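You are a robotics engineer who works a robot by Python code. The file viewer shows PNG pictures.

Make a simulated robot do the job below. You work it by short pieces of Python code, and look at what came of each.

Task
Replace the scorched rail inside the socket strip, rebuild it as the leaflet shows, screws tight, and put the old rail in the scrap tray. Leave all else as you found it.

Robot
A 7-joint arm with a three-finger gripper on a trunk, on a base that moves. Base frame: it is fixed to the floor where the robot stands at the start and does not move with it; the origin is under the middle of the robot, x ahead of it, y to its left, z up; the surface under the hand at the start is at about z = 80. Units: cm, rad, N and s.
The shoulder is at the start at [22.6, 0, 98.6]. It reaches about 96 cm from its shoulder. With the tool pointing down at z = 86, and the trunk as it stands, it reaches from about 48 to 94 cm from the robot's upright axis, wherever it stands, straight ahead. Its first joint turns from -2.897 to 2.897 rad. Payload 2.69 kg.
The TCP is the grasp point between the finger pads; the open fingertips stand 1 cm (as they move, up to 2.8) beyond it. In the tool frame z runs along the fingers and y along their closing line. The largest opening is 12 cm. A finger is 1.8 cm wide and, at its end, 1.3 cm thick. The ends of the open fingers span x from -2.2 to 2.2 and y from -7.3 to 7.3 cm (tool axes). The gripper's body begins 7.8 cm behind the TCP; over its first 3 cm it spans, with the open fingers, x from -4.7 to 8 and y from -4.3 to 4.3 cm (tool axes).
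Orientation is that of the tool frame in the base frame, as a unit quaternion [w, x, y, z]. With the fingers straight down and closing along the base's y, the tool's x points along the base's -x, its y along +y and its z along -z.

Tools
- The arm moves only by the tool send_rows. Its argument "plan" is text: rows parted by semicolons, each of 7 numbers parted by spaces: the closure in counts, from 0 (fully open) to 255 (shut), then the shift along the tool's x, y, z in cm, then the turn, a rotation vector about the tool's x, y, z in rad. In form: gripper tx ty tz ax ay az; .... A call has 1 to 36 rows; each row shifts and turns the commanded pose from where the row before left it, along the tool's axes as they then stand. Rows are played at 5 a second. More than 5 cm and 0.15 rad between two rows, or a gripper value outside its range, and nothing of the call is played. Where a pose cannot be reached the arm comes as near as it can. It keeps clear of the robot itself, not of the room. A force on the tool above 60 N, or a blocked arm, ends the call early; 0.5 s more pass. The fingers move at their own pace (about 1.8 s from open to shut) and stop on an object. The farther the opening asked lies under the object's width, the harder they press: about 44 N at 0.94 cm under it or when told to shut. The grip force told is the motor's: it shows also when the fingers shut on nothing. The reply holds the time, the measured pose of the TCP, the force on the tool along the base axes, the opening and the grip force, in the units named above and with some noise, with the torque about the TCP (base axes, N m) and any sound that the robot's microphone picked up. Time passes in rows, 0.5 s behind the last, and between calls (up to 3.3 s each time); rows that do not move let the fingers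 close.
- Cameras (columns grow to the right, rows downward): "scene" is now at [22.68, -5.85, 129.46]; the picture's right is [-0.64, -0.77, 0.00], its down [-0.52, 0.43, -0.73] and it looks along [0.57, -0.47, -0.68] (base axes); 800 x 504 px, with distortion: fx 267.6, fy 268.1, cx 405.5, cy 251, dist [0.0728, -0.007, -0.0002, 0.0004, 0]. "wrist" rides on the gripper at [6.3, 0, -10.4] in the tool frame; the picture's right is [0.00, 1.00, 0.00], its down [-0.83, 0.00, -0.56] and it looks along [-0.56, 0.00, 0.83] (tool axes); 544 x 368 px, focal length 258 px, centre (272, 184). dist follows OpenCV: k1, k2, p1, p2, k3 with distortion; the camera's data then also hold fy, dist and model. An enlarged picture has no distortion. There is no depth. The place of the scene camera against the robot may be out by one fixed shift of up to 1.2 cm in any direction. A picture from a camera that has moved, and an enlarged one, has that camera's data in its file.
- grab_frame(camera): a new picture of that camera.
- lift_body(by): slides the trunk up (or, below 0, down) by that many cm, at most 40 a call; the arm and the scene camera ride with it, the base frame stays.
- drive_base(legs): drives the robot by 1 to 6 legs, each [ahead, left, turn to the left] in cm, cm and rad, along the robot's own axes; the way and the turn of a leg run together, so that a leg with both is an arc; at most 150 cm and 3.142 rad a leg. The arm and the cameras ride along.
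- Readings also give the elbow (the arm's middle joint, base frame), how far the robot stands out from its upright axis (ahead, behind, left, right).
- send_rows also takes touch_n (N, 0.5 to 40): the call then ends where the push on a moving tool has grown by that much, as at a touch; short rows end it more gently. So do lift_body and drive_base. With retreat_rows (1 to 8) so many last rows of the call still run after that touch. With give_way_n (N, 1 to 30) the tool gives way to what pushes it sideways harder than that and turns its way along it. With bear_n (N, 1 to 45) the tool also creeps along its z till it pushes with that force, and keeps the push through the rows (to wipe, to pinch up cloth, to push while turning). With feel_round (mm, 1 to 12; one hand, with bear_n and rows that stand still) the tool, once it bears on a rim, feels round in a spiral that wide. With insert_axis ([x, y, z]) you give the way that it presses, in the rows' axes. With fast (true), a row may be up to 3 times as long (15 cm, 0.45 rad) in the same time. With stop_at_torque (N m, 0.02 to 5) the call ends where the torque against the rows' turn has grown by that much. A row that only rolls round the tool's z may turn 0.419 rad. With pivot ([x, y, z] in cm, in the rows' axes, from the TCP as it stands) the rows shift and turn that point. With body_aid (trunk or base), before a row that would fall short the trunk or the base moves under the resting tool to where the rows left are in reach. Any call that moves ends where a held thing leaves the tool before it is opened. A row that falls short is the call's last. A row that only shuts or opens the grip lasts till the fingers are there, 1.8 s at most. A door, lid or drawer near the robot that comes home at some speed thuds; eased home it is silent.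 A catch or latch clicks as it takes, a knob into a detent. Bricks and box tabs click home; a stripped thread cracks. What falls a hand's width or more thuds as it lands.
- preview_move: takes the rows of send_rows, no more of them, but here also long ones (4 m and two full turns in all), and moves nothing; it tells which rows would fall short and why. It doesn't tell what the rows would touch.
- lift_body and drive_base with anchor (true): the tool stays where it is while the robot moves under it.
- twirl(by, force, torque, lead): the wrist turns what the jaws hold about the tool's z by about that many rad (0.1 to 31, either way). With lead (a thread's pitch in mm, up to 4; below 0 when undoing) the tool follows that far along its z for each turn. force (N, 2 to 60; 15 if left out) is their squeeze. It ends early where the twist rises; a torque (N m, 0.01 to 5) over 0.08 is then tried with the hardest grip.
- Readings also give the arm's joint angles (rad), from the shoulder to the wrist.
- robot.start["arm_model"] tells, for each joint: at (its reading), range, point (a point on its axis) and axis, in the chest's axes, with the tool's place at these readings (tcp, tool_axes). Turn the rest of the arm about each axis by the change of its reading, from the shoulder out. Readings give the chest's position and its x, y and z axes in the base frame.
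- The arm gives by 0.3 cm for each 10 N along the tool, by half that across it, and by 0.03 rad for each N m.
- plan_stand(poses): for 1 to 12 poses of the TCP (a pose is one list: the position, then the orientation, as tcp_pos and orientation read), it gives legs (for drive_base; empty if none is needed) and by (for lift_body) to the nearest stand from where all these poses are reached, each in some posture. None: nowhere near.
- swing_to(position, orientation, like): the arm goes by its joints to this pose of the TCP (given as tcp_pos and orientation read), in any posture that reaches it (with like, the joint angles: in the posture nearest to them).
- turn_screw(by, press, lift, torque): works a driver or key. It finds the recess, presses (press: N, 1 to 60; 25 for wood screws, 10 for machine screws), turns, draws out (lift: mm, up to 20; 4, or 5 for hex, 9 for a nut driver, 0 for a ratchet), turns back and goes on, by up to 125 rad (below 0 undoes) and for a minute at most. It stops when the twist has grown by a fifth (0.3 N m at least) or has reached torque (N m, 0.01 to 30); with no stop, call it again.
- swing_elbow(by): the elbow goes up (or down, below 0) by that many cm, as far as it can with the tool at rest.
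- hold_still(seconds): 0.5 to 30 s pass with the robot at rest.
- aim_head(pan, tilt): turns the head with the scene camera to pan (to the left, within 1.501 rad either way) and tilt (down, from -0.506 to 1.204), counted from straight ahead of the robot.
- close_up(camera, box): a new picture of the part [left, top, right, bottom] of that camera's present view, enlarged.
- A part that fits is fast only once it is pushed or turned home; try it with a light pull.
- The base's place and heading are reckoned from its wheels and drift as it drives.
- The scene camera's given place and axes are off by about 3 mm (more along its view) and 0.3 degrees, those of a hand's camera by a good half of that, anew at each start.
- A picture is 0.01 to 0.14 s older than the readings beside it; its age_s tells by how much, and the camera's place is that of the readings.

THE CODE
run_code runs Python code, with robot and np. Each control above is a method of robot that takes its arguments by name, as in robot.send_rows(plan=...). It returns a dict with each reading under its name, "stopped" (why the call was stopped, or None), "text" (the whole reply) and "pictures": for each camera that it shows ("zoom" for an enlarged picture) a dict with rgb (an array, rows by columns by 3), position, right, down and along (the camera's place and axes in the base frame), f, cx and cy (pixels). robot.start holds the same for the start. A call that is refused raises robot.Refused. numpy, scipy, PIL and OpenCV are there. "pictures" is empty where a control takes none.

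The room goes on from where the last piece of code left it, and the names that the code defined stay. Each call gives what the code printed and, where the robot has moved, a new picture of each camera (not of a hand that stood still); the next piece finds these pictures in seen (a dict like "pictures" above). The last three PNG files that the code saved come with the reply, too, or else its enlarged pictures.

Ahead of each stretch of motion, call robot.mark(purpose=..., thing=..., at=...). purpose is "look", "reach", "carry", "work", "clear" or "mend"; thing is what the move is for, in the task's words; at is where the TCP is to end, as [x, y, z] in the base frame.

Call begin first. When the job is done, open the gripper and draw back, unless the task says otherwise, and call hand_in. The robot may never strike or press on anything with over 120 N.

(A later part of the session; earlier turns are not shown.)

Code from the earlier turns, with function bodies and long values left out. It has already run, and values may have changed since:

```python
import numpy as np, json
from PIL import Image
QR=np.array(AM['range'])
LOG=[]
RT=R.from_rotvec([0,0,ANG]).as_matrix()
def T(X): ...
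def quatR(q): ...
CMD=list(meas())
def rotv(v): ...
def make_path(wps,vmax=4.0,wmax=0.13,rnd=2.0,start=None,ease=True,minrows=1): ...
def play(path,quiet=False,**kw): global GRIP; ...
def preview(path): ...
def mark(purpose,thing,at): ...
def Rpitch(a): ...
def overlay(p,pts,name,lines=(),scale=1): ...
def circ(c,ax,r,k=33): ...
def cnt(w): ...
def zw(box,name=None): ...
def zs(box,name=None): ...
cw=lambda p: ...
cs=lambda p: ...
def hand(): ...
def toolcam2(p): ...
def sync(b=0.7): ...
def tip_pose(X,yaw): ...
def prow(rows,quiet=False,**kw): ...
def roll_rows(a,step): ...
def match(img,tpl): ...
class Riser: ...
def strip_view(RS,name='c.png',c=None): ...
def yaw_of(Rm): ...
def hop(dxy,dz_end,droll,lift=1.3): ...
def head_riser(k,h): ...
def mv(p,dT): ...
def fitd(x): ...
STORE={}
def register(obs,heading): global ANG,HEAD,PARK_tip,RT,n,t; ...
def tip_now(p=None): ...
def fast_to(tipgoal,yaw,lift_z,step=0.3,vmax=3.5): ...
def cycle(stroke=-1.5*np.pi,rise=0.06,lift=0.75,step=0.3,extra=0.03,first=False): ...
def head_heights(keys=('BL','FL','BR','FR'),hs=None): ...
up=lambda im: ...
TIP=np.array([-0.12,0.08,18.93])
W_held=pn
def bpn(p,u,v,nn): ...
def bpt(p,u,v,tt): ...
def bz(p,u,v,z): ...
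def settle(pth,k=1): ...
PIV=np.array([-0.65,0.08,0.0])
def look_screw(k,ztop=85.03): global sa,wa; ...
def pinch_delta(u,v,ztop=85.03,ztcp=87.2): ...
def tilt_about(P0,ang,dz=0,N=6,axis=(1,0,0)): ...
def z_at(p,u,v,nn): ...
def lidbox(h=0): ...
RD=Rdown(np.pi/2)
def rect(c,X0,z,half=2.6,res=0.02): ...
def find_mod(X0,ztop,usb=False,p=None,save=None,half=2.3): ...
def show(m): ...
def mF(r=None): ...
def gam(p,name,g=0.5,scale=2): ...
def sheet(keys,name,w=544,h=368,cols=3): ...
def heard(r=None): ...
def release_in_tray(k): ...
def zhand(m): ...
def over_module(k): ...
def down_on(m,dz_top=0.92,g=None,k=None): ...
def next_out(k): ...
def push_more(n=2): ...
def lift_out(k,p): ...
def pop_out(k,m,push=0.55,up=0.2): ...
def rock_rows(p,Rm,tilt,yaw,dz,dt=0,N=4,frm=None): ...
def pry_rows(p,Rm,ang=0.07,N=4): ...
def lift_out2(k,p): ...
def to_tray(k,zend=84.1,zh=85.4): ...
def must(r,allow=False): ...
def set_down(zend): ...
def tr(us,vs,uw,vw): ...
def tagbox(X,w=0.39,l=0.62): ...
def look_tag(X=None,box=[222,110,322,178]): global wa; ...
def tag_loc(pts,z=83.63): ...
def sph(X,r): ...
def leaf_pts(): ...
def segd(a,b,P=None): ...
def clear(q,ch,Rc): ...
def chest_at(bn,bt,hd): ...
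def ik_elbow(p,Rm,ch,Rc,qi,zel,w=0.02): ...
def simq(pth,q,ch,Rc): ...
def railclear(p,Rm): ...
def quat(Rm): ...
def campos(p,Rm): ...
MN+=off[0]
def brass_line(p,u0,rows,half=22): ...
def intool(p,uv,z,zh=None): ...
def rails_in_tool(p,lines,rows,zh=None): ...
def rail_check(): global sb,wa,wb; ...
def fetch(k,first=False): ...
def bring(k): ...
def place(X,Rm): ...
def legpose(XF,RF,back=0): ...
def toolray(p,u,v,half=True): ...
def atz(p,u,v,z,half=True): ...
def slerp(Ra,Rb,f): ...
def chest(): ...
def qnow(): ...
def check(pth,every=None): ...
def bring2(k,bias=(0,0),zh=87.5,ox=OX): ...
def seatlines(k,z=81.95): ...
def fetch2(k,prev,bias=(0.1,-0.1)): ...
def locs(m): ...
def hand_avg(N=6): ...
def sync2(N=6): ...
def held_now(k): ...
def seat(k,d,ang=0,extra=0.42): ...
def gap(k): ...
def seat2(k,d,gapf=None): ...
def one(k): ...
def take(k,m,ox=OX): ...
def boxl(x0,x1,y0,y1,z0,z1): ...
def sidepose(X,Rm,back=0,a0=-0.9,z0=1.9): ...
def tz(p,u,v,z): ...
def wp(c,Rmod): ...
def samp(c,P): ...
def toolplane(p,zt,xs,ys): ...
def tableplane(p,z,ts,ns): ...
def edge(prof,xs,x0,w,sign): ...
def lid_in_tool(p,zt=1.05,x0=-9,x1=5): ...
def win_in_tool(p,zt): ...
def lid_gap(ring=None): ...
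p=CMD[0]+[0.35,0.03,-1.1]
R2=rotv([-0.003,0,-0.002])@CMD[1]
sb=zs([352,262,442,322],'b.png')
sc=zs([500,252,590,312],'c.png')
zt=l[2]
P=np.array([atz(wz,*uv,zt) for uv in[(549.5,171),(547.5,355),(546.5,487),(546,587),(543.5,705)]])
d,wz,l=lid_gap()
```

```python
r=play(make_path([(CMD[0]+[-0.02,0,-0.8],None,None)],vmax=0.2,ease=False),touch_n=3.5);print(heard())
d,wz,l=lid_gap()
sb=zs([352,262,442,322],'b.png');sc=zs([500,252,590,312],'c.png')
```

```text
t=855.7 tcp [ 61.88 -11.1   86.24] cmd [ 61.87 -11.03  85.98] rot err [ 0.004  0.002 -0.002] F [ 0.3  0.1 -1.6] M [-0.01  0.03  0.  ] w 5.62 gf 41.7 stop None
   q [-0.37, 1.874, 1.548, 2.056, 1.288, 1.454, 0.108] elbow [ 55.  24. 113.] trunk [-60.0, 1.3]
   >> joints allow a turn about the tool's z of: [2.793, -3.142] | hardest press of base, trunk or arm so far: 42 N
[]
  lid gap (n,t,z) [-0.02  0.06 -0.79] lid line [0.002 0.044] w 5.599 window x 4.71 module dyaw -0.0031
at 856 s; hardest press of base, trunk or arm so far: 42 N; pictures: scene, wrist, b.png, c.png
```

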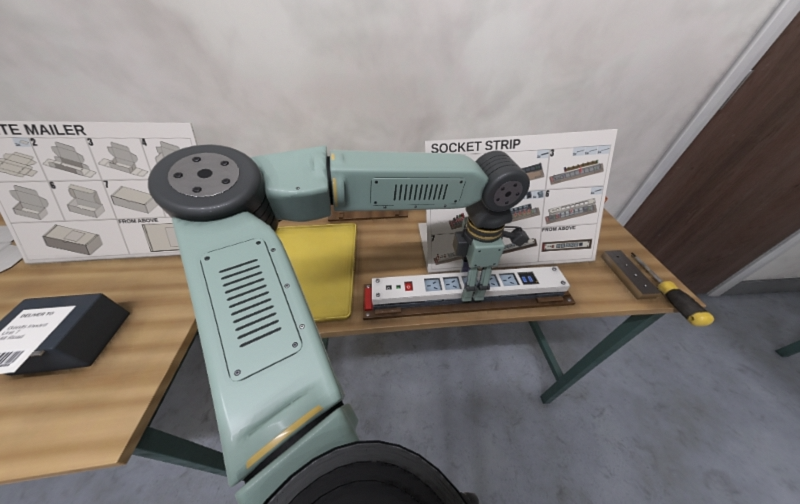

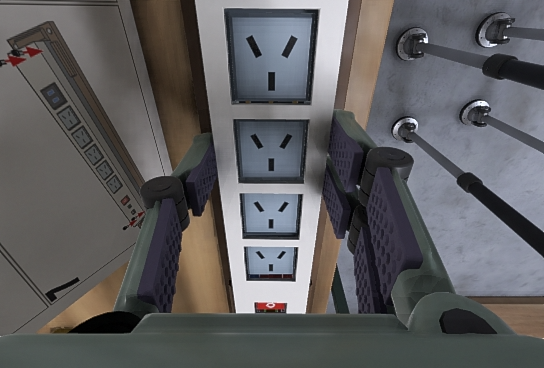

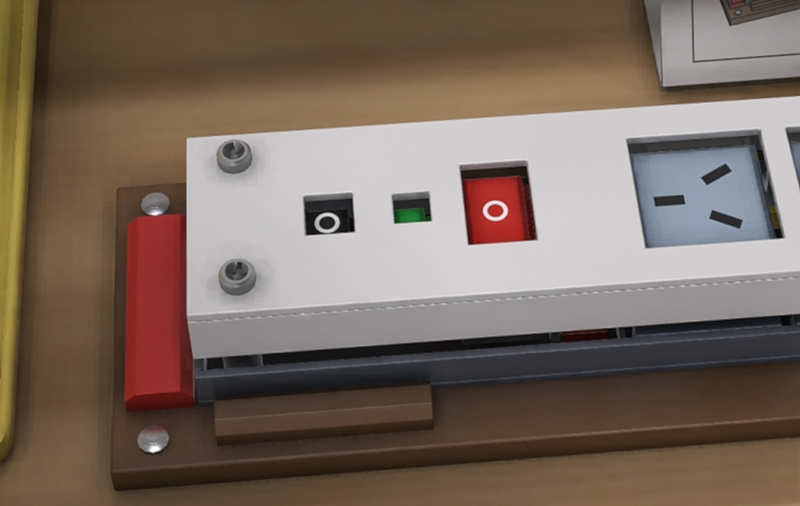

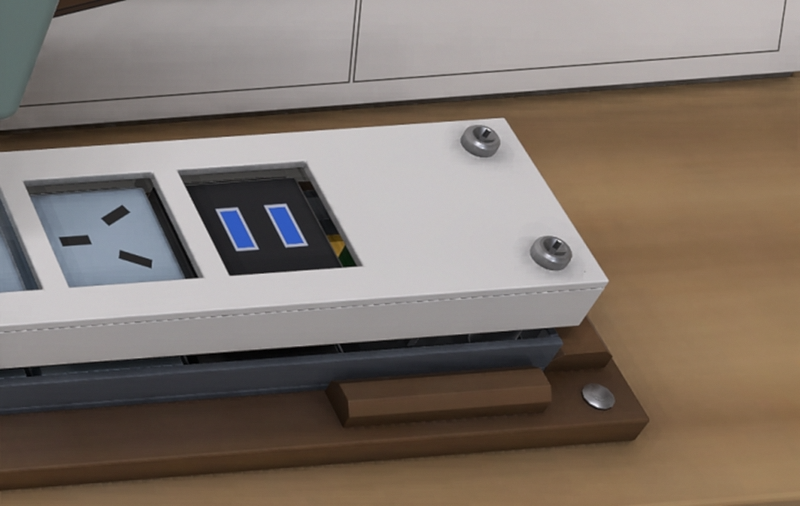

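```python
a=CMD[0].copy()
r=play(make_path([(a+[-0.01,0.05,-0.2],None,None),(a+[-0.01,0.05,-1.0],None,None)],vmax=0.17,rnd=0,ease=False),touch_n=6);print(heard())
d,wz,l=lid_gap();Image.fromarray(wz['rgb']).resize((1088,736),Image.LANCZOS).save('a.png')
sb=zs([352,262,442,322],'b.png');sc=zs([500,252,590,312],'c.png')
```

```text
t=857.7 tcp [ 61.83 -10.86  85.52] cmd [ 61.83 -10.86  85.52] rot err [0. 0. 0.] F [0.1 0.2 1.2] M [ 0.13 -0.07  0.01] w 5.62 gf 41.9 stop stopped in row 6: the force on the tool changed by as much as was asked; the commanded pose now lies on the row's line, as far along as the tool got
   q [-0.372, 1.864, 1.562, 2.063, 1.304, 1.44, 0.106] elbow [ 55.  24. 113.] trunk [-60.0, 1.3]
   >> joints allow a turn about the tool's z of: [2.793, -3.142] | hardest press of base, trunk or arm so far: 42 N | stopped in row 6: the force on the tool changed by as much as was asked; the commanded pose now lies on the row's line, as far along as the tool got
[]
  lid gap (n,t,z) [-0.01  0.04 -0.06] lid line [0.002 0.044] w 5.6 window x 4.72 module dyaw -0.0030
at 858 s; hardest press of base, trunk or arm so far: 42 N; pictures: scene, wrist, a.png, b.png, c.png
```

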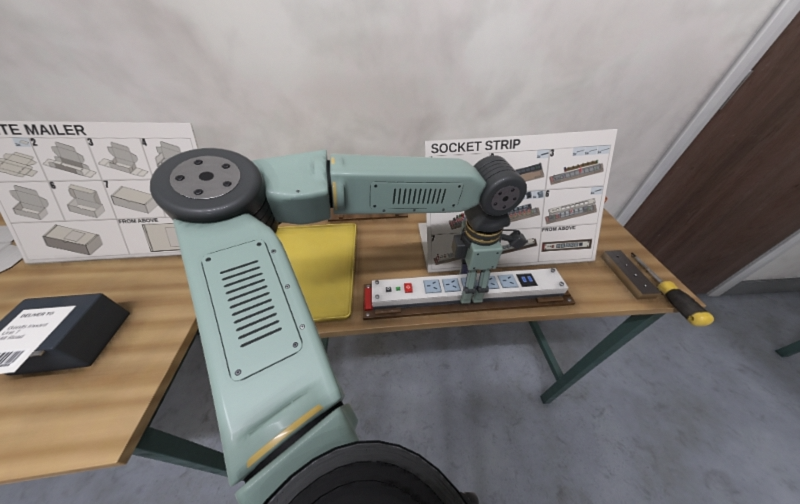

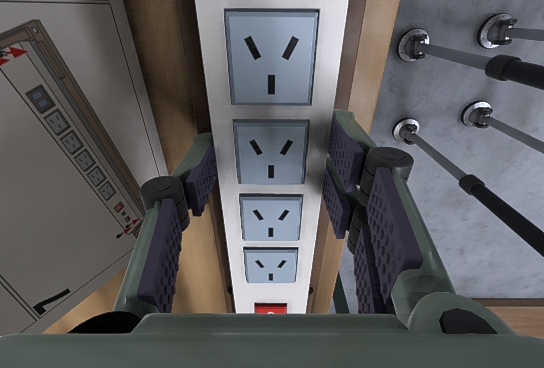

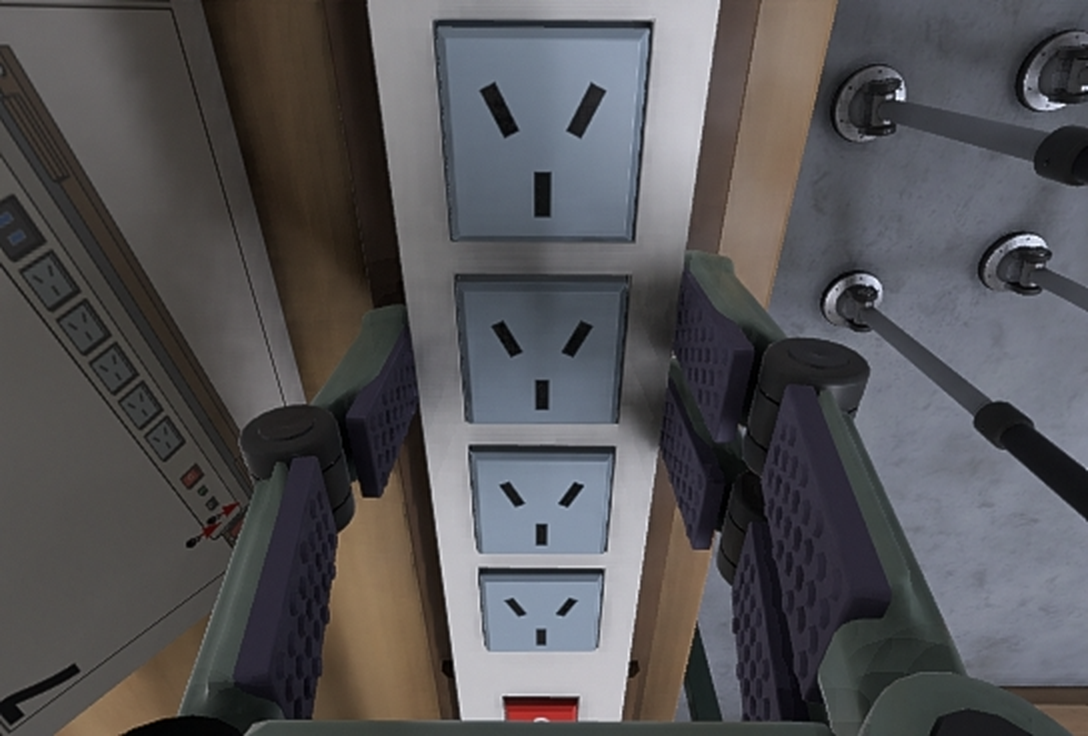

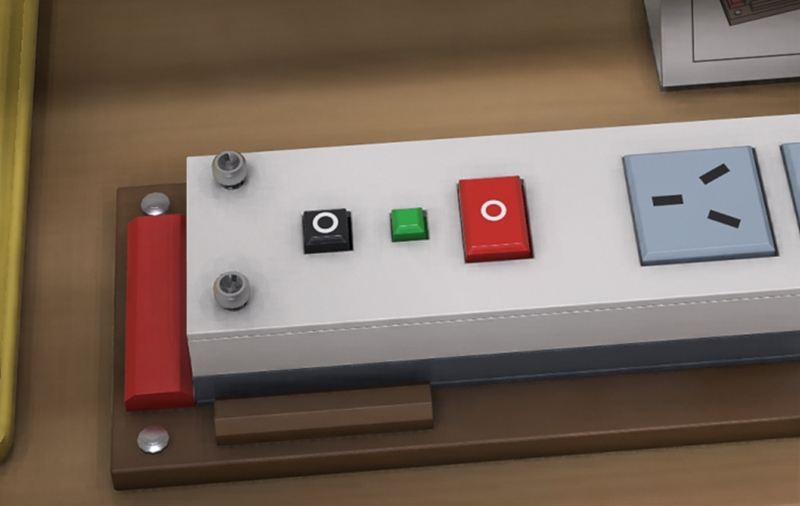

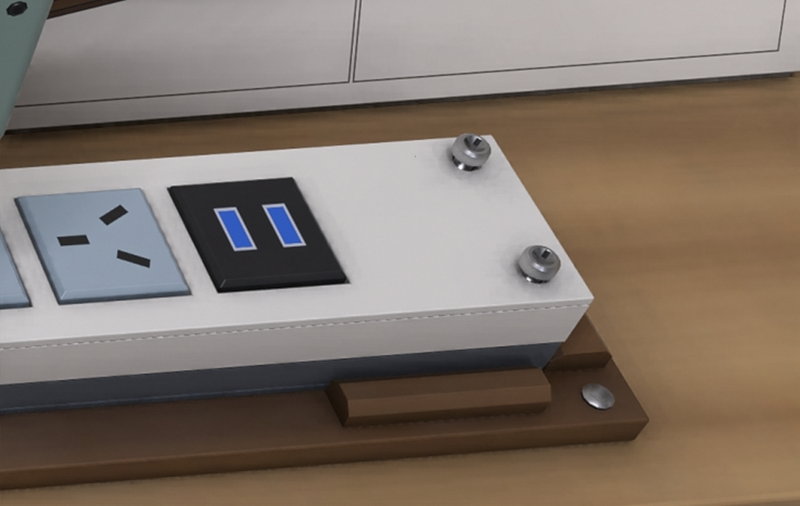

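```python
for nm,p_,uv in [('cBL',sb,(186,157)),('cFL',sb,(187,334)),('cBR',sc,(492,135)),('cFR',sc,(593,298))]:
    print(nm,bz(cs(p_),*uv,84.24).round(2))
print(STORE,PIV,TIP)
```

```text
cBL [64.49 10.17 84.24]
cFL [58.96 10.16 84.24]
cBR [ 64.44 -31.88  84.24]
cFR [ 58.92 -31.87  84.24]
{'park': array([ 51.969, -54.72 ,  80.949])} [-0.65  0.08  0.  ] [-0.12  0.08 18.93]
at 858 s; hardest press of base, trunk or arm so far: 42 N; pictures: none, as the robot has not moved
```

```python
print(len(LOG),type(LOG[0]),list(LOG[0].keys()) if isinstance(LOG[0],dict) else LOG[0])
for i,r in enumerate(LOG):
    if 'tcp_pos' not in r: continue
    p,Rm=T(r['tcp_pos']),RT.T@quatR(r['orientation'])
    if p[1]<-38 and r['time_s']<600:
        print(i,round(r['time_s']),p.round(1),'z',Rm[:,2].round(2),'q',np.round(r['joint angles'],2),'w',r['gripper_width'],r['robot x, y, heading'],r['trunk travel left (down, up)'][1],(r['stopped'] or '')[:20])
sa=zs([590,235,730,335],'a.png')
```

```text
291 <class 'dict'> ['stopped', 'text', 'time_s', 'tcp_pos', 'orientation', 'wrist_force', 'torque', 'gripper_width', 'grip_force', 'joint angles', 'elbow', 'trunk travel left (down, up)', 'robot x, y, heading', 'stands out', 'chest position', 'chest axes', 'head pan, tilt']
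2 10 [ 52.3 -55.3  86.5] z [ 0.97  0.   -0.25] q [ 0.92  1.86  2.12  1.39  2.23  1.93 -2.19] w 4.98 [3.3, 2.65, -0.382] 5.1 
3 13 [ 58.9 -55.5  82.8] z [ 1.   -0.07 -0.06] q [ 0.89  1.79  2.29  1.36  2.42  1.84 -2.24] w 4.39 [3.3, 2.65, -0.382] 5.1 
4 14 [ 58.9 -55.5  83. ] z [ 1.   -0.07 -0.06] q [ 0.88  1.79  2.29  1.36  2.43  1.84 -2.24] w 3.32 [3.3, 2.65, -0.382] 5.1 
5 16 [ 52.5 -55.1  83.1] z [ 1.   -0.07 -0.07] q [ 0.95  1.79  2.24  1.43  2.39  1.96 -2.27] w 3.32 [3.3, 2.65, -0.382] 5.1 
6 18 [ 52.1 -55.2  81.7] z [ 1.   -0.07 -0.06] q [ 0.96  1.76  2.25  1.4   2.4   1.96 -2.28] w 4.13 [3.3, 2.65, -0.382] 5.1 
7 19 [ 52.3 -55.   81.6] z [ 1.   -0.04 -0.04] q [ 0.98  1.74  2.26  1.38  2.4   1.98 -2.29] w 3.29 [3.3, 2.65, -0.382] 5.1 
8 20 [ 52.3 -55.   85.6] z [ 1.   -0.04 -0.04] q [ 0.98  1.75  2.26  1.38  2.39  1.98 -2.29] w 3.29 [3.3, 2.65, -0.382] 1.1 
30 263 [ 52.8 -55.1  82.2] z [ 1.   -0.04 -0.04] q [ 1.    1.67  2.29  1.31  2.42  1.96 -2.31] w 3.18 [3.3, 2.65, -0.382] 0.7 
31 264 [ 52.3 -55.1  81.7] z [ 1.   -0.04 -0.04] q [ 1.    1.66  2.29  1.31  2.42  1.96 -2.32] w 3.18 [3.3, 2.65, -0.382] 0.7 
32 266 [ 52.3 -55.1  81.5] z [ 1.   -0.04 -0.03] q [ 1.01  1.65  2.29  1.3   2.43  1.97 -2.32] w 3.18 [3.3, 2.65, -0.382] 0.7 stopped in row 5: th
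33 266 [ 52.3 -55.1  81.5] z [ 1.   -0.04 -0.05] q [ 1.    1.66  2.29  1.3   2.42  1.96 -2.31] w 4.46 [3.3, 2.65, -0.382] 0.7 
35 276 [ 52.2 -54.9  84. ] z [ 1.   -0.04 -0.05] q [ 0.97  1.69  2.24  1.35  2.44  1.99 -2.28] w 5.09 [3.3, 2.65, -0.382] 0.7 
36 277 [ 52.3 -54.8  81.7] z [ 1.   -0.04 -0.05] q [ 0.96  1.64  2.22  1.33  2.49  1.99 -2.45] w 4.41 [3.3, 2.65, -0.382] 0.7 
37 278 [ 52.3 -54.8  81.7] z [ 1.   -0.05 -0.06] q [ 0.96  1.64  2.22  1.33  2.49  1.99 -2.45] w 3.2 [3.3, 2.65, -0.382] 0.7 
87 497 [ 52.5 -55.1  82.4] z [ 1.   -0.04 -0.01] q [ 1.31  1.61  2.32  1.05  2.44  1.87 -2.22] w 3.01 [3.28, 2.47, -0.182] 1.1 
88 498 [ 52.3 -55.2  81.3] z [ 1.   -0.04 -0.02] q [ 1.32  1.59  2.32  1.03  2.44  1.86 -2.22] w 3.01 [3.27, 2.47, -0.182] 1.1 
89 500 [ 52.3 -55.   81. ] z [ 1.   -0.04 -0.02] q [ 1.32  1.59  2.32  1.03  2.44  1.87 -2.22] w 3.01 [3.27, 2.47, -0.182] 0.9 stopped in row 7: th
90 501 [ 52.2 -55.1  81.1] z [ 1.   -0.04 -0.01] q [ 1.32  1.58  2.33  1.03  2.45  1.87 -2.23] w 3.01 [3.28, 2.47, -0.182] 0.9 stopped in row 4: th
91 501 [ 52.3 -55.   81. ] z [ 1.   -0.05 -0.02] q [ 1.31  1.59  2.32  1.05  2.45  1.86 -2.23] w 3.49 [3.28, 2.47, -0.182] 0.9 
92 502 [ 52.3 -55.   81. ] z [ 1.   -0.05 -0.02] q [ 1.31  1.59  2.32  1.05  2.45  1.86 -2.23] w 4.27 [3.27, 2.47, -0.182] 0.9
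at 858 s; hardest press of base, trunk or arm so far: 42 N; pictures: a.png
```

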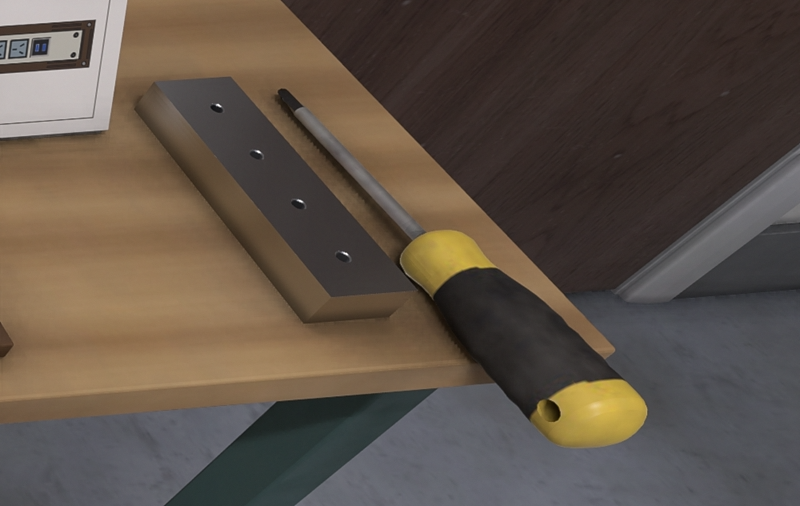

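```python
for i in list(range(8,30))+list(range(34,96)):
    r=LOG[i]
    if 'tcp_pos' not in r: continue
    p,Rm=T(r['tcp_pos']),RT.T@quatR(r['orientation'])
    print(i,round(r['time_s']),p.round(1),'z',Rm[:,2].round(2),'yaw %.2f'%yaw_of(Rm),'q',np.round(r['joint angles'],2),'w',r['gripper_width'],'Mz',r['torque'][2],r['robot x, y, heading'][2],r['trunk travel left (down, up)'][1],(r['stopped'] or '')[15:40])
print(QR)
```

```text
4. ] z [ 1.   -0.04 -0.05] yaw 3.03 q [ 0.97  1.69  2.24  1.35  2.44  1.99 -2.28] w 5.09 Mz 0.0 -0.382 0.7 
36 277 [ 52.3 -54.8  81.7] z [ 1.   -0.04 -0.05] yaw -1.92 q [ 0.96  1.64  2.22  1.33  2.49  1.99 -2.45] w 4.41 Mz -0.04 -0.382 0.7 
37 278 [ 52.3 -54.8  81.7] z [ 1.   -0.05 -0.06] yaw -1.93 q [ 0.96  1.64  2.22  1.33  2.49  1.99 -2.45] w 3.2 Mz 0.0 -0.382 0.7 
38 284 [ 60.3 -30.7 105. ] z [-0. -0. -1.] yaw 0.93 q [-0.07  1.9   1.22  1.57  1.22  1.9   0.59] w 3.2 Mz -0.01 -0.382 0.7 
39 285 [ 60.2 -30.8 104.2] z [ 0. -0. -1.] yaw 0.93 q [-0.07  1.9   1.23  1.6   1.22  1.88  0.58] w 3.2 Mz 0.01 -0.382 0.7 
40 288 [ 60.3 -30.3 104.3] z [ 0.01 -0.01 -1.  ] yaw -2.21 q [-0.13  2.02  1.34  1.62  1.11  1.75 -2.51] w 3.2 Mz 0.0 -0.382 0.7 
41 288 [ 60.1 -30.2 104.2] z [ 0.   -0.01 -1.  ] yaw -2.20 q [-0.13  2.02  1.34  1.61  1.1   1.75 -2.5 ] w 3.2 Mz -0.01 -0.382 0.7 
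42 295 [ 60.3 -30.3 104.4] z [-0.   -0.01 -1.  ] yaw -2.20 q [-0.14  2.05  1.36  1.61  1.08  1.74 -2.49] w 3.2 Mz -0.03 -0.382 0.7 
43 302 [ 60.1 -30.3 104.4] z [ 0. -0. -1.] yaw -2.21 q [-0.13  2.05  1.36  1.61  1.08  1.73 -2.49] w 3.2 Mz 0.01 -0.382 0.7 
44 302 [ 60.3 -30.5 104.3] z [-0.  0. -1.] yaw -2.21 q [-0.13  2.05  1.37  1.6   1.08  1.74 -2.49] w 3.2 Mz -0.01 -0.382 0.7 
45 310 [ 60.3 -30.3 104.3] z [ 0.   -0.01 -1.  ] yaw -2.21 q [-0.13  2.02  1.33  1.6   1.11  1.76 -2.5 ] w 3.2 Mz -0.01 -0.382 0.7 
46 316 [ 60.2 -30.4 104.4] z [ 0.  0. -1.] yaw -2.21 q [-0.13  2.04  1.36  1.6   1.09  1.75 -2.49] w 3.2 Mz -0.02 -0.382 0.7 
47 320 [ 64.1 -30.5 104.7] z [-0.01  0.   -1.  ] yaw -0.46 q [-0.06  1.89  1.24  1.48  1.26  1.91  2.09] w 3.2 Mz 0.03 -0.382 0.7 
48 324 [ 63.9 -30.3 104.3] z [ 0. -0. -1.] yaw -2.04 q [-0.12  2.08  1.44  1.5   1.07  1.72 -2.54] w 3.2 Mz 0.01 -0.382 0.7 
49 332 [ 64.  -30.4 104.4] z [ 0. -0. -1.] yaw -2.04 q [-0.11  2.03  1.4   1.49  1.12  1.76 -2.56] w 3.2 Mz -0.01 -0.382 0.7 
50 339 [ 64.1 -30.5 104.4] z [ 0.  0. -1.] yaw -2.04 q [-0.11  2.06  1.43  1.49  1.09  1.74 -2.55] w 3.2 Mz -0.02 -0.382 0.7 
51 346 [ 64.3 -30.4 104.5] z [-0.   -0.01 -1.  ] yaw -2.04 q [-0.11  2.04  1.4   1.48  1.11  1.76 -2.55] w 3.2 Mz -0.01 -0.382 0.7 
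52 353 [ 63.9 -30.4 104.6] z [ 0.01 -0.   -1.  ] yaw -2.04 q [-0.12  2.06  1.42  1.5   1.1   1.74 -2.55] w 3.2 Mz -0.01 -0.382 0.7 
53 360 [ 64.  -30.3 104.2] z [ 0. -0. -1.] yaw -2.18 q [-0.11  2.02  1.38  1.49  1.13  1.77 -2.43] w 0.0 Mz -0.02 -0.382 0.6 33: the held thing left t
54 360 [ 64.  -30.3 104.2] z [ 0. -0. -1.] yaw -2.18 q [-0.11  2.02  1.38  1.49  1.13  1.77 -2.43] w 0.0 Mz -0.05 -0.382 0.6 
55 362 [ 62.8 -22.9 108.1] z [ 0.05 -0.32 -0.95] yaw -2.41 q [-0.5   1.9   1.08  1.82  1.12  1.6  -2.23] w 6.19 Mz -0.02 -0.382 0.6 
56 365 [ 63.3 -24.5 102.4] z [ 0.05 -0.33 -0.94] yaw -2.41 q [-0.49  1.84  1.18  1.89  1.21  1.5  -2.25] w 4.55 Mz 0.01 -0.382 0.6 
57 366 [ 63.1 -24.5 102.4] z [ 0.05 -0.32 -0.94] yaw -2.41 q [-0.49  1.84  1.18  1.89  1.21  1.5  -2.26] w 3.2 Mz 0.02 -0.382 0.6 
58 369 [ 64.  -30.6 104.9] z [ 0.   -0.01 -1.  ] yaw -2.39 q [-0.1   2.01  1.37  1.48  1.14  1.79 -2.23] w 3.2 Mz -0.01 -0.382 0.6 
59 371 [ 69.6 -17.5 104.8] z [ 0.  0. -1.] yaw -2.18 q [-0.09  2.01  1.37  1.48  1.14  1.79 -2.22] w 3.2 Mz -0.01 -0.182 0.5 
60 374 [ 63.8   8.8 103.7] z [ 0.  0. -1.] yaw 0.08 q [-0.86  1.9   1.12  1.94  1.09  1.84  2.04] w 3.2 Mz -0.01 -0.182 0.5 
61 376 [ 63.9   8.9 102.8] z [-0.  0. -1.] yaw 0.14 q [-0.86  1.89  1.14  1.96  1.1   1.82  1.99] w 3.2 Mz -0.05 -0.182 0.5 
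62 379 [ 63.9   9.  103. ] z [ 0.  0. -1.] yaw -1.40 q [-0.92  2.01  1.2   1.96  1.03  1.71 -2.7 ] w 3.2 Mz -0.08 -0.182 0.5 
63 387 [ 64.   9. 103.] z [ 0. -0. -1.] yaw -1.40 q [-0.94  2.04  1.22  1.96  1.    1.68 -2.67] w 3.2 Mz 0.0 -0.182 0.5 
64 394 [ 63.9   9.1 103.1] z [ 0. -0. -1.] yaw -1.39 q [-0.93  2.02  1.2   1.96  1.01  1.7  -2.69] w 3.2 Mz -0.03 -0.182 0.5 
65 401 [ 64.    9.  103.2] z [ 0.  0. -1.] yaw -1.39 q [-0.93  2.04  1.21  1.95  1.    1.7  -2.68] w 3.2 Mz -0.03 -0.182 0.5 
66 405 [ 63.8   8.9 103.1] z [ 0. -0. -1.] yaw 0.14 q [-0.87  1.89  1.13  1.96  1.1   1.83  1.98] w 3.2 Mz -0.02 -0.182 0.5 
67 409 [ 64.    9.2 103.2] z [ 0.01 -0.01 -1.  ] yaw -1.39 q [-0.93  2.01  1.2   1.96  1.02  1.71 -2.69] w 3.2 Mz -0.02 -0.182 0.5 
68 413 [ 63.9   8.9 103.3] z [ 0.  0. -1.] yaw 0.15 q [-0.86  1.88  1.12  1.96  1.1   1.84  1.97] w 3.2 Mz 0.03 -0.182 0.5 
69 418 [ 64.    9.1 103.3] z [ 0.01 -0.   -1.  ] yaw -1.39 q [-0.94  2.05  1.22  1.95  0.99  1.68 -2.67] w 3.2 Mz 0.01 -0.182 0.5 
70 424 [ 63.9   9.1 103.3] z [ 0.01 -0.   -1.  ] yaw -1.39 q [-0.93  2.01  1.19  1.96  1.02  1.71 -2.7 ] w 3.2 Mz 0.01 -0.182 0.5 
71 428 [ 60.    9.1 103.6] z [ 0. -0. -1.] yaw -0.62 q [-0.91  1.84  1.04  2.06  1.05  1.88  2.66] w 3.2 Mz 0.02 -0.182 0.5 
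72 429 [ 59.9   9.  103.2] z [ 0. -0. -1.] yaw -0.61 q [-0.91  1.84  1.04  2.07  1.06  1.87  2.66] w 3.2 Mz 0.01 -0.182 0.5 
73 429 [ 59.9   9.  103.2] z [ 0. -0. -1.] yaw -0.61 q [-0.91  1.84  1.04  2.07  1.06  1.87  2.66] w 3.2 Mz 0.0 -0.182 0.5 
74 433 [ 60.3   9.2 103.2] z [-0.   -0.01 -1.  ] yaw -2.15 q [-0.99  1.98  1.12  2.06  0.98  1.73 -1.99] w 3.2 Mz 0.05 -0.182 0.5 
75 440 [ 60.2   9.  103.4] z [ 0.01 -0.   -1.  ] yaw -2.15 q [-1.    2.01  1.13  2.06  0.97  1.71 -1.98] w 3.2 Mz 0.02 -0.182 0.5 
76 448 [ 60.1   9.1 103.5] z [ 0.   -0.01 -1.  ] yaw -2.16 q [-1.    1.98  1.11  2.07  0.98  1.73 -1.99] w 3.2 Mz -0.06 -0.182 0.5 
77 455 [ 60.3   9.1 103.4] z [-0.  0. -1.] yaw -2.16 q [-1.    2.01  1.13  2.05  0.97  1.72 -1.97] w 3.2 Mz 0.02 -0.182 0.5 
78 462 [ 60.2   9.1 103.4] z [ 0. -0. -1.] yaw -2.16 q [-0.98  1.98  1.11  2.06  0.99  1.74 -2.  ] w 3.2 Mz -0.02 -0.182 0.5 
79 466 [ 60.1   9.1 103.5] z [ 0. -0. -1.] yaw -0.62 q [-0.91  1.84  1.04  2.07  1.06  1.87  2.66] w 3.2 Mz 0.02 -0.182 0.5 
80 471 [ 60.    9.  103.6] z [ 0.01 -0.   -1.  ] yaw -2.15 q [-1.    2.    1.12  2.07  0.98  1.72 -1.99] w 3.2 Mz -0.02 -0.182 0.5 
81 477 [ 60.    9.  103.6] z [ 0.01 -0.   -1.  ] yaw -2.16 q [-1.    2.02  1.12  2.06  0.97  1.71 -1.98] w 3.2 Mz 0.02 -0.182 0.5 
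82 484 [ 60.2   9.  103.6] z [ 0.  0. -1.] yaw -2.18 q [-0.98  1.97  1.11  2.06  0.99  1.75 -1.97] w 3.01 Mz -0.62 -0.182 0.5 
83 484 [ 60.2   9.3 103.7] z [ 0. -0. -1.] yaw -2.22 q [-0.98  1.96  1.1   2.06  1.    1.76 -1.94] w 3.01 Mz 0.01 -0.182 0.5 
84 486 [ 60.2   9.3 103.7] z [ 0.01 -0.01 -1.  ] yaw -2.51 q [-0.94  1.9   1.07  2.06  1.03  1.82 -1.69] w 3.01 Mz 0.01 -0.182 0.5 
85 489 [ 60.    9.1 103.6] z [ 0.  0. -1.] yaw -1.72 q [-1.    2.    1.12  2.06  0.97  1.72 -2.42] w 3.01 Mz 0.0 -0.182 0.5 
86 491 [ 60.    9.1 105.8] z [ 0.  0. -1.] yaw -1.72 q [-1.    2.03  1.09  2.02  0.94  1.75 -2.41] w 3.01 Mz -0.02 -0.182 0.5 
87 497 [ 52.5 -55.1  82.4] z [ 1.   -0.04 -0.01] yaw -2.97 q [ 1.31  1.61  2.32  1.05  2.44  1.87 -2.22] w 3.01 Mz 0.02 -0.182 1.1 
88 498 [ 52.3 -55.2  81.3] z [ 1.   -0.04 -0.02] yaw -3.06 q [ 1.32  1.59  2.32  1.03  2.44  1.86 -2.22] w 3.01 Mz 0.02 -0.182 1.1 
89 500 [ 52.3 -55.   81. ] z [ 1.   -0.04 -0.02] yaw -3.05 q [ 1.32  1.59  2.32  1.03  2.44  1.87 -2.22] w 3.01 Mz 0.0 -0.182 0.9 7: the force on the tool 
90 501 [ 52.2 -55.1  81.1] z [ 1.   -0.04 -0.01] yaw -2.82 q [ 1.32  1.58  2.33  1.03  2.45  1.87 -2.23] w 3.01 Mz 0.02 -0.182 0.9 4: the force on the tool 
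91 501 [ 52.3 -55.   81. ] z [ 1.   -0.05 -0.02] yaw -2.97 q [ 1.31  1.59  2.32  1.05  2.45  1.86 -2.23] w 3.49 Mz -0.01 -0.182 0.9 
92 502 [ 52.3 -55.   81. ] z [ 1.   -0.05 -0.02] yaw -2.97 q [ 1.31  1.59  2.32  1.05  2.45  1.86 -2.23] w 4.27 Mz 0.04 -0.182 0.9 
93 507 [ 61.7 -11.2  88.8] z [ 0. -0. -1.] yaw 1.57 q [-0.35  1.71  1.39  2.05  1.37  1.67  0.05] w 7.06 Mz 0.0 -0.182 0.9 
94 508 [ 62.2 -10.7  85.4] z [-0.  0. -1.] yaw 1.57 q [-0.36  1.67  1.46  2.07  1.43  1.63  0.07] w 6.43 Mz -0.02 -0.182 0.9 
95 509 [ 62.1 -10.7  85.5] z [-0.  0. -1.] yaw 1.57 q [-0.36  1.67  1.46  2.07  1.43  1.63  0.07] w 5.61 Mz -0.01 -0.182 0.9 
[[-2.862  2.862]
 [-1.152  2.164]
 [-2.566  2.566]
 [ 0.035  2.566]
 [-2.862  2.862]
 [-2.007  2.007]
 [-3.002  3.002]]
at 858 s; hardest press of base, trunk or arm so far: 42 N; pictures: none, as the robot has not moved
```

```python
for i in list(range(8,30))+[53,82,83,84,85]:
    r=LOG[i]
    if 'tcp_pos' not in r: continue
    p,Rm=T(r['tcp_pos']),RT.T@quatR(r['orientation'])
    ex={k:v for k,v in r.items() if k not in LOG[0] and k not in('pictures','hardest press of base, trunk or arm so far',"joints allow a turn about the tool's z of")}
    print(i,round(r['time_s']),p.round(1),'yaw %.2f'%yaw_of(Rm),'w',r['gripper_width'],'M',r['torque'],ex,r['stopped'])
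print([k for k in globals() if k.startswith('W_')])
ims=[globals()[k]['rgb'] for k in ['W_held'] if k in globals()]
Image.fromarray(W_held['rgb']).resize((1088,736),Image.LANCZOS).save('a.png')
sa=zs([660,280,730,335],'b.png')
```

```text
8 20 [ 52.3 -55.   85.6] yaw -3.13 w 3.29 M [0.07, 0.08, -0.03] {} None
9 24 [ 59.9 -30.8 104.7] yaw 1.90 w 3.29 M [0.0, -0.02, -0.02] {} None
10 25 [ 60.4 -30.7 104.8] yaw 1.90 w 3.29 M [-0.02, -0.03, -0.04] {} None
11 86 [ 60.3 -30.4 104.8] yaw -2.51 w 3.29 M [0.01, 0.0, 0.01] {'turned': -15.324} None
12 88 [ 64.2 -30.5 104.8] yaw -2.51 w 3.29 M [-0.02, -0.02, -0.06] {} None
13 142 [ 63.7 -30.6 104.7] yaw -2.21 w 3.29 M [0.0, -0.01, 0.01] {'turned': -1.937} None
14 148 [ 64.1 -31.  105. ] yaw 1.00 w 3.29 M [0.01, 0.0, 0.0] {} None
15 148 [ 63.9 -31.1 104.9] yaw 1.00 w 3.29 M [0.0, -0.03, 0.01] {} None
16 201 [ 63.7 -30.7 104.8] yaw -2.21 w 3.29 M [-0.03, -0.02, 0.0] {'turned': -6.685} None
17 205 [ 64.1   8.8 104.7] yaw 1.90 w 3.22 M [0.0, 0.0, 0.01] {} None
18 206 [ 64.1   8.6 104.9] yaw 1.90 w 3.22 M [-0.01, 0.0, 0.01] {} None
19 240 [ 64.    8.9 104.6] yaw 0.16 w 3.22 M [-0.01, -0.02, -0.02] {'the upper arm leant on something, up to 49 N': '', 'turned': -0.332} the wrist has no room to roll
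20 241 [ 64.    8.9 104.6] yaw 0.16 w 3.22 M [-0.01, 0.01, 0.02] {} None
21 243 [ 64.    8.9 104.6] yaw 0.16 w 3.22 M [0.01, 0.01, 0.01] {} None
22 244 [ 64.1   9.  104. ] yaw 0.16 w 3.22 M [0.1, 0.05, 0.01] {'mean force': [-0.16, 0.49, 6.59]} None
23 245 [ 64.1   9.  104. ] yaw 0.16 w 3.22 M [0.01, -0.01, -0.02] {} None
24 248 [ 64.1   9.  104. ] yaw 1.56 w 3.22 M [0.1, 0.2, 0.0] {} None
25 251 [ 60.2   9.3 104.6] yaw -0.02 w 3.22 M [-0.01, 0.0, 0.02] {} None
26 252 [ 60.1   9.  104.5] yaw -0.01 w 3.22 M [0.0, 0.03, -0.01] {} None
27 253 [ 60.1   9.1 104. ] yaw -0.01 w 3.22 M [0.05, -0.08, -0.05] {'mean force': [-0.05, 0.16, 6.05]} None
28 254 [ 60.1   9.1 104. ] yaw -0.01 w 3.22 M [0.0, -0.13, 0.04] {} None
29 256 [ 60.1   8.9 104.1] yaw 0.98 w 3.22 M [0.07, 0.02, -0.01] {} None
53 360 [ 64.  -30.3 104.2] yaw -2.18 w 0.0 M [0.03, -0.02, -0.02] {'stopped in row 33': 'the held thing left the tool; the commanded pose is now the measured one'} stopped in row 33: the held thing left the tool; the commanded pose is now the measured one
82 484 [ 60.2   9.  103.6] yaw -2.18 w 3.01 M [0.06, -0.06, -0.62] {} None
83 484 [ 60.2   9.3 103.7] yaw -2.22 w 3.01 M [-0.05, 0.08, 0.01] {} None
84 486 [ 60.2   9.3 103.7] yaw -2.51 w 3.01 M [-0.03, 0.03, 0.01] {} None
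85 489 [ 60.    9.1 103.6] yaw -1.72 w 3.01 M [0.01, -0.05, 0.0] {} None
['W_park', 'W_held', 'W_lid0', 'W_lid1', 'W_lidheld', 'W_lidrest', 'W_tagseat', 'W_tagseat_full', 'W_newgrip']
at 858 s; hardest press of base, trunk or arm so far: 42 N; pictures: a.png, b.png
```

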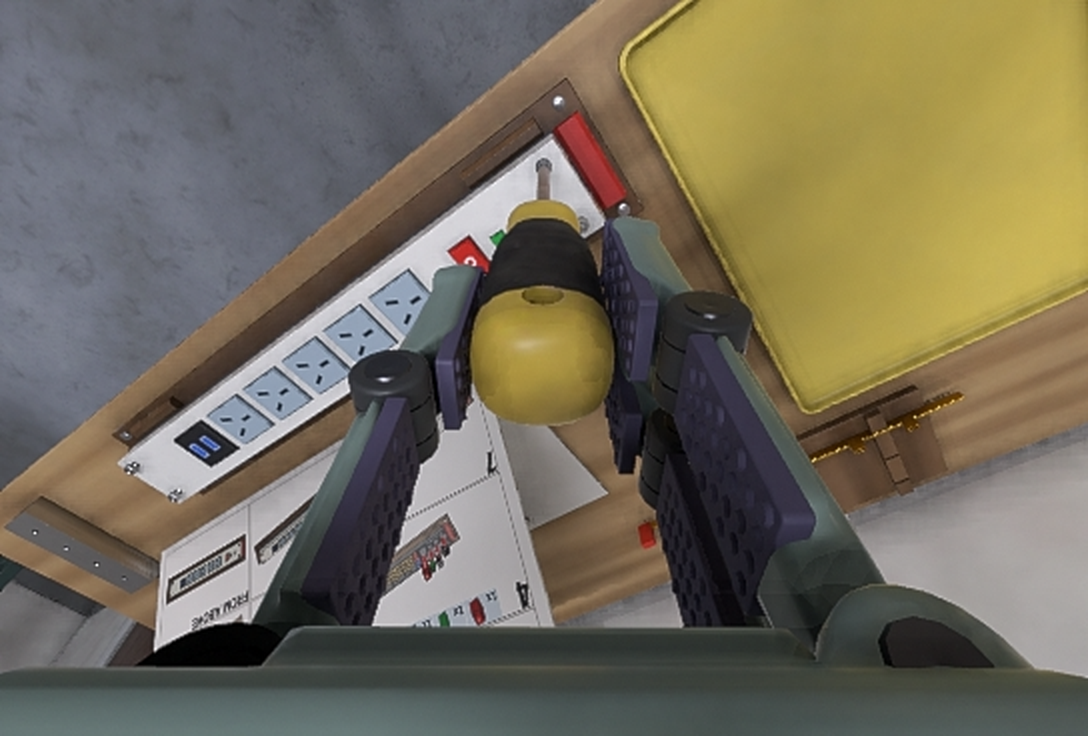

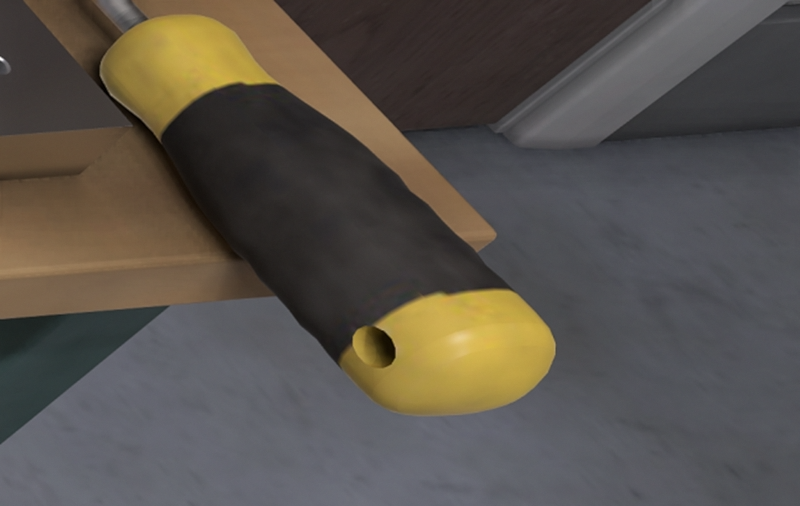

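```python
sa=zs([590,235,730,335])
def drv_lines(E,D,up=np.array([0,0,1.])):
    D=D/np.linalg.norm(D)
    return [np.array([E,E+20.9*D])]+[circ(E+s*D,D,r_) for s,r_ in((1.5,1.65),(4.5,1.65),(10.0,1.35))]
E0=np.array([50.0,-54.7,81.9]);D0=np.array([0.997,-0.045,-0.06])
overlay(cs(sa)|{'rgb':sa['rgb']},[],'a.png',drv_lines(E0,D0),1)
Rp=rotv([0,0,-0.043])@Rpitch(0.05);pP=np.array([51.95,-54.8,81.75])
sync2()
a=CMD[0].copy()
wps=[(a+[0,0,3.0],RD,cnt(6.8)),(np.array([60,-22,91.5]),rotv([0,0,-1.25])@Rpitch(1.4),cnt(6.2)),(np.array([56.5,-42,93]),rotv([0,0,-0.6])@Rpitch(0.95),cnt(5.6)),(np.array([53.2,-53,89.5]),rotv([0,0,-0.1])@Rpitch(0.3),cnt(5.2)),(pP+[0,0,4.3],Rp,cnt(5.2))]
pS=make_path(wps,vmax=3.6,wmax=0.125,rnd=1.6);print(len(pS));check(pS+make_path([(pP,Rp,None)],start=pS[-1][:2],vmax=1.2),9);preview(pS);
```

```text
sync [-0.03 -0.13 -0.17] [-0.001 -0.002  0.001]
20
0 [-0.38  1.88  1.53  2.05  1.27  1.46  0.11] [33.8 16.6  8.5 12. ] elbow [ 54.  24. 113.]
3 [-0.22  1.94  1.48  1.99  1.24  1.37 -0.26] [30.2 20.5 11.9 14.5] elbow [ 56.  19. 115.]
6 [-0.02  2.03  1.54  1.99  1.41  1.19 -0.81] [27.3 24.2 15.  17.1] elbow [ 56.  12. 118.]
9 [ 0.28  2.11  1.68  1.9   1.67  1.17 -1.4 ] [26.3 26.1 17.9 20.2] elbow [ 55.   3. 120.]
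12 [ 0.63  2.11  1.9   1.81  1.96  1.37 -1.87] [28.4 29.  19.9 23.6] elbow [ 51.  -8. 120.]
15 [ 0.99  1.98  2.12  1.55  2.14  1.66 -2.13] [30.9 31.5 21.1 26.6] elbow [ 46. -17. 115.]
18 [ 1.26  1.78  2.33  1.21  2.29  1.84 -2.22] [32.9 33.4 21.8 28.1] elbow [ 39. -24. 107.]
21 [ 1.31  1.72  2.36  1.14  2.32  1.85 -2.23] [32.7 33.2 21.6 27.6] elbow [ 38. -25. 105.]
24 [ 1.32  1.66  2.38  1.09  2.34  1.83 -2.25] [32.2 32.4 21.2 26.7] elbow [ 38. -25. 103.]
  limit margin [1.54 0.04 0.19 0.51 0.53 0.15 0.75]
every row is in reach
at 858 s; hardest press of base, trunk or arm so far: 42 N; pictures: scene, wrist, a.png
```

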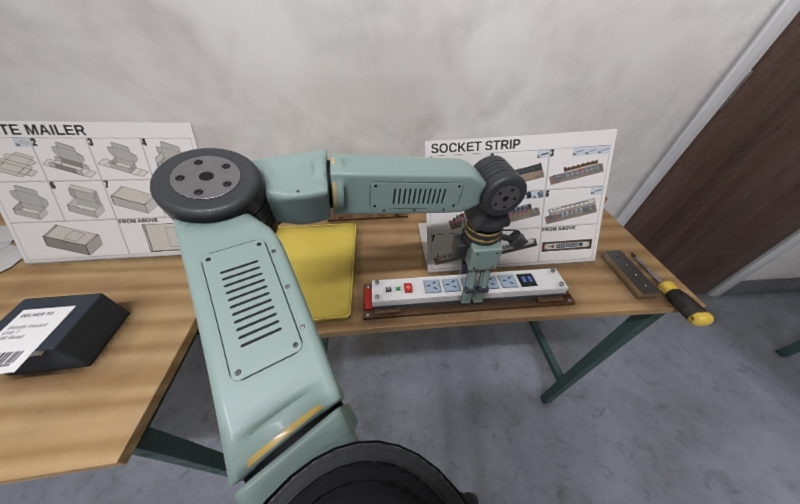

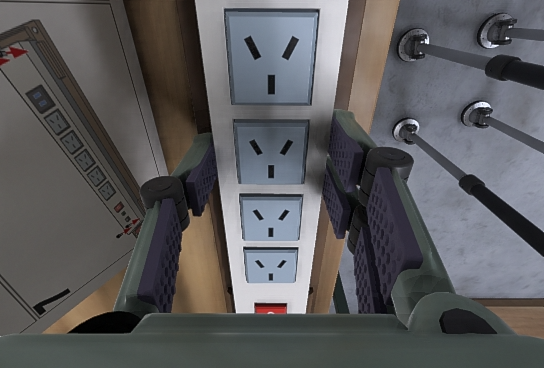

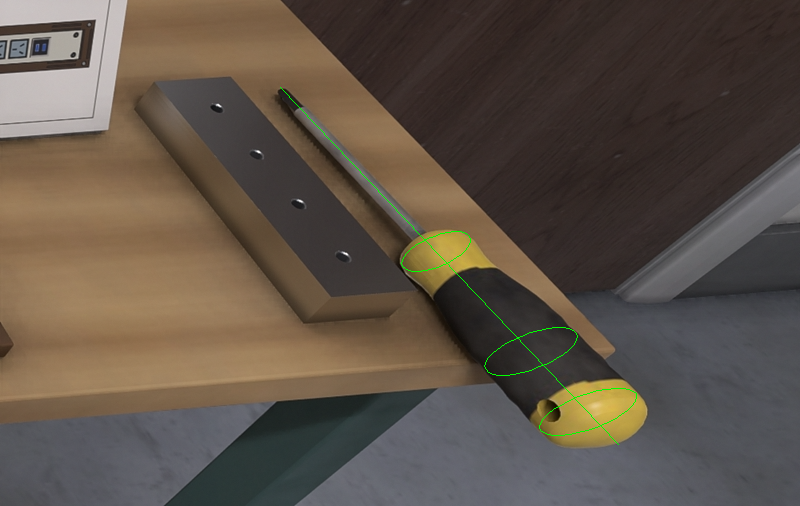

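```python
a=CMD[0].copy();Ra=CMD[1].copy()
mark('clear','lid',a+[0,0,3])
must(play([(a,Ra,cnt(6.6))],quiet=True))
mark('reach','screwdriver',pP)
pS=make_path(wps,vmax=3.6,wmax=0.125,rnd=1.6)
must(play(pS))
wz=zw([152,60,392,330]);overlay(cw(wz)|{'rgb':wz['rgb']},[],'a.png',drv_lines(E0,D0),2);gam(wz,'b.png',0.8)
print(hand_avg());head_heights()
```

```text
t=862.6 tcp [ 51.92 -54.68  86.27] cmd [ 51.95 -54.8   86.05] rot err [ 0.     0.002 -0.003] F [ 0.5 -0.4 -1. ] M [-0.01 -0.02  0.01] w 5.12 gf 0.0 stop None
   q [1.241, 1.696, 2.225, 1.173, 2.449, 1.909, -2.162] elbow [ 40. -24. 105.] trunk [-60.0, 1.3]
   >> joints allow a turn about the tool's z of: [5.236, -1.047] | hardest press of base, trunk or arm so far: 42 N
(array([ 51.744, -54.679,  86.151]), array([[ 0.05 , -0.044,  0.998],
       [-0.002, -0.999, -0.044],
       [ 0.999, -0.   , -0.05 ]]))
at 863 s; hardest press of base, trunk or arm so far: 42 N; pictures: scene, wrist, a.png, b.png, c.png
```

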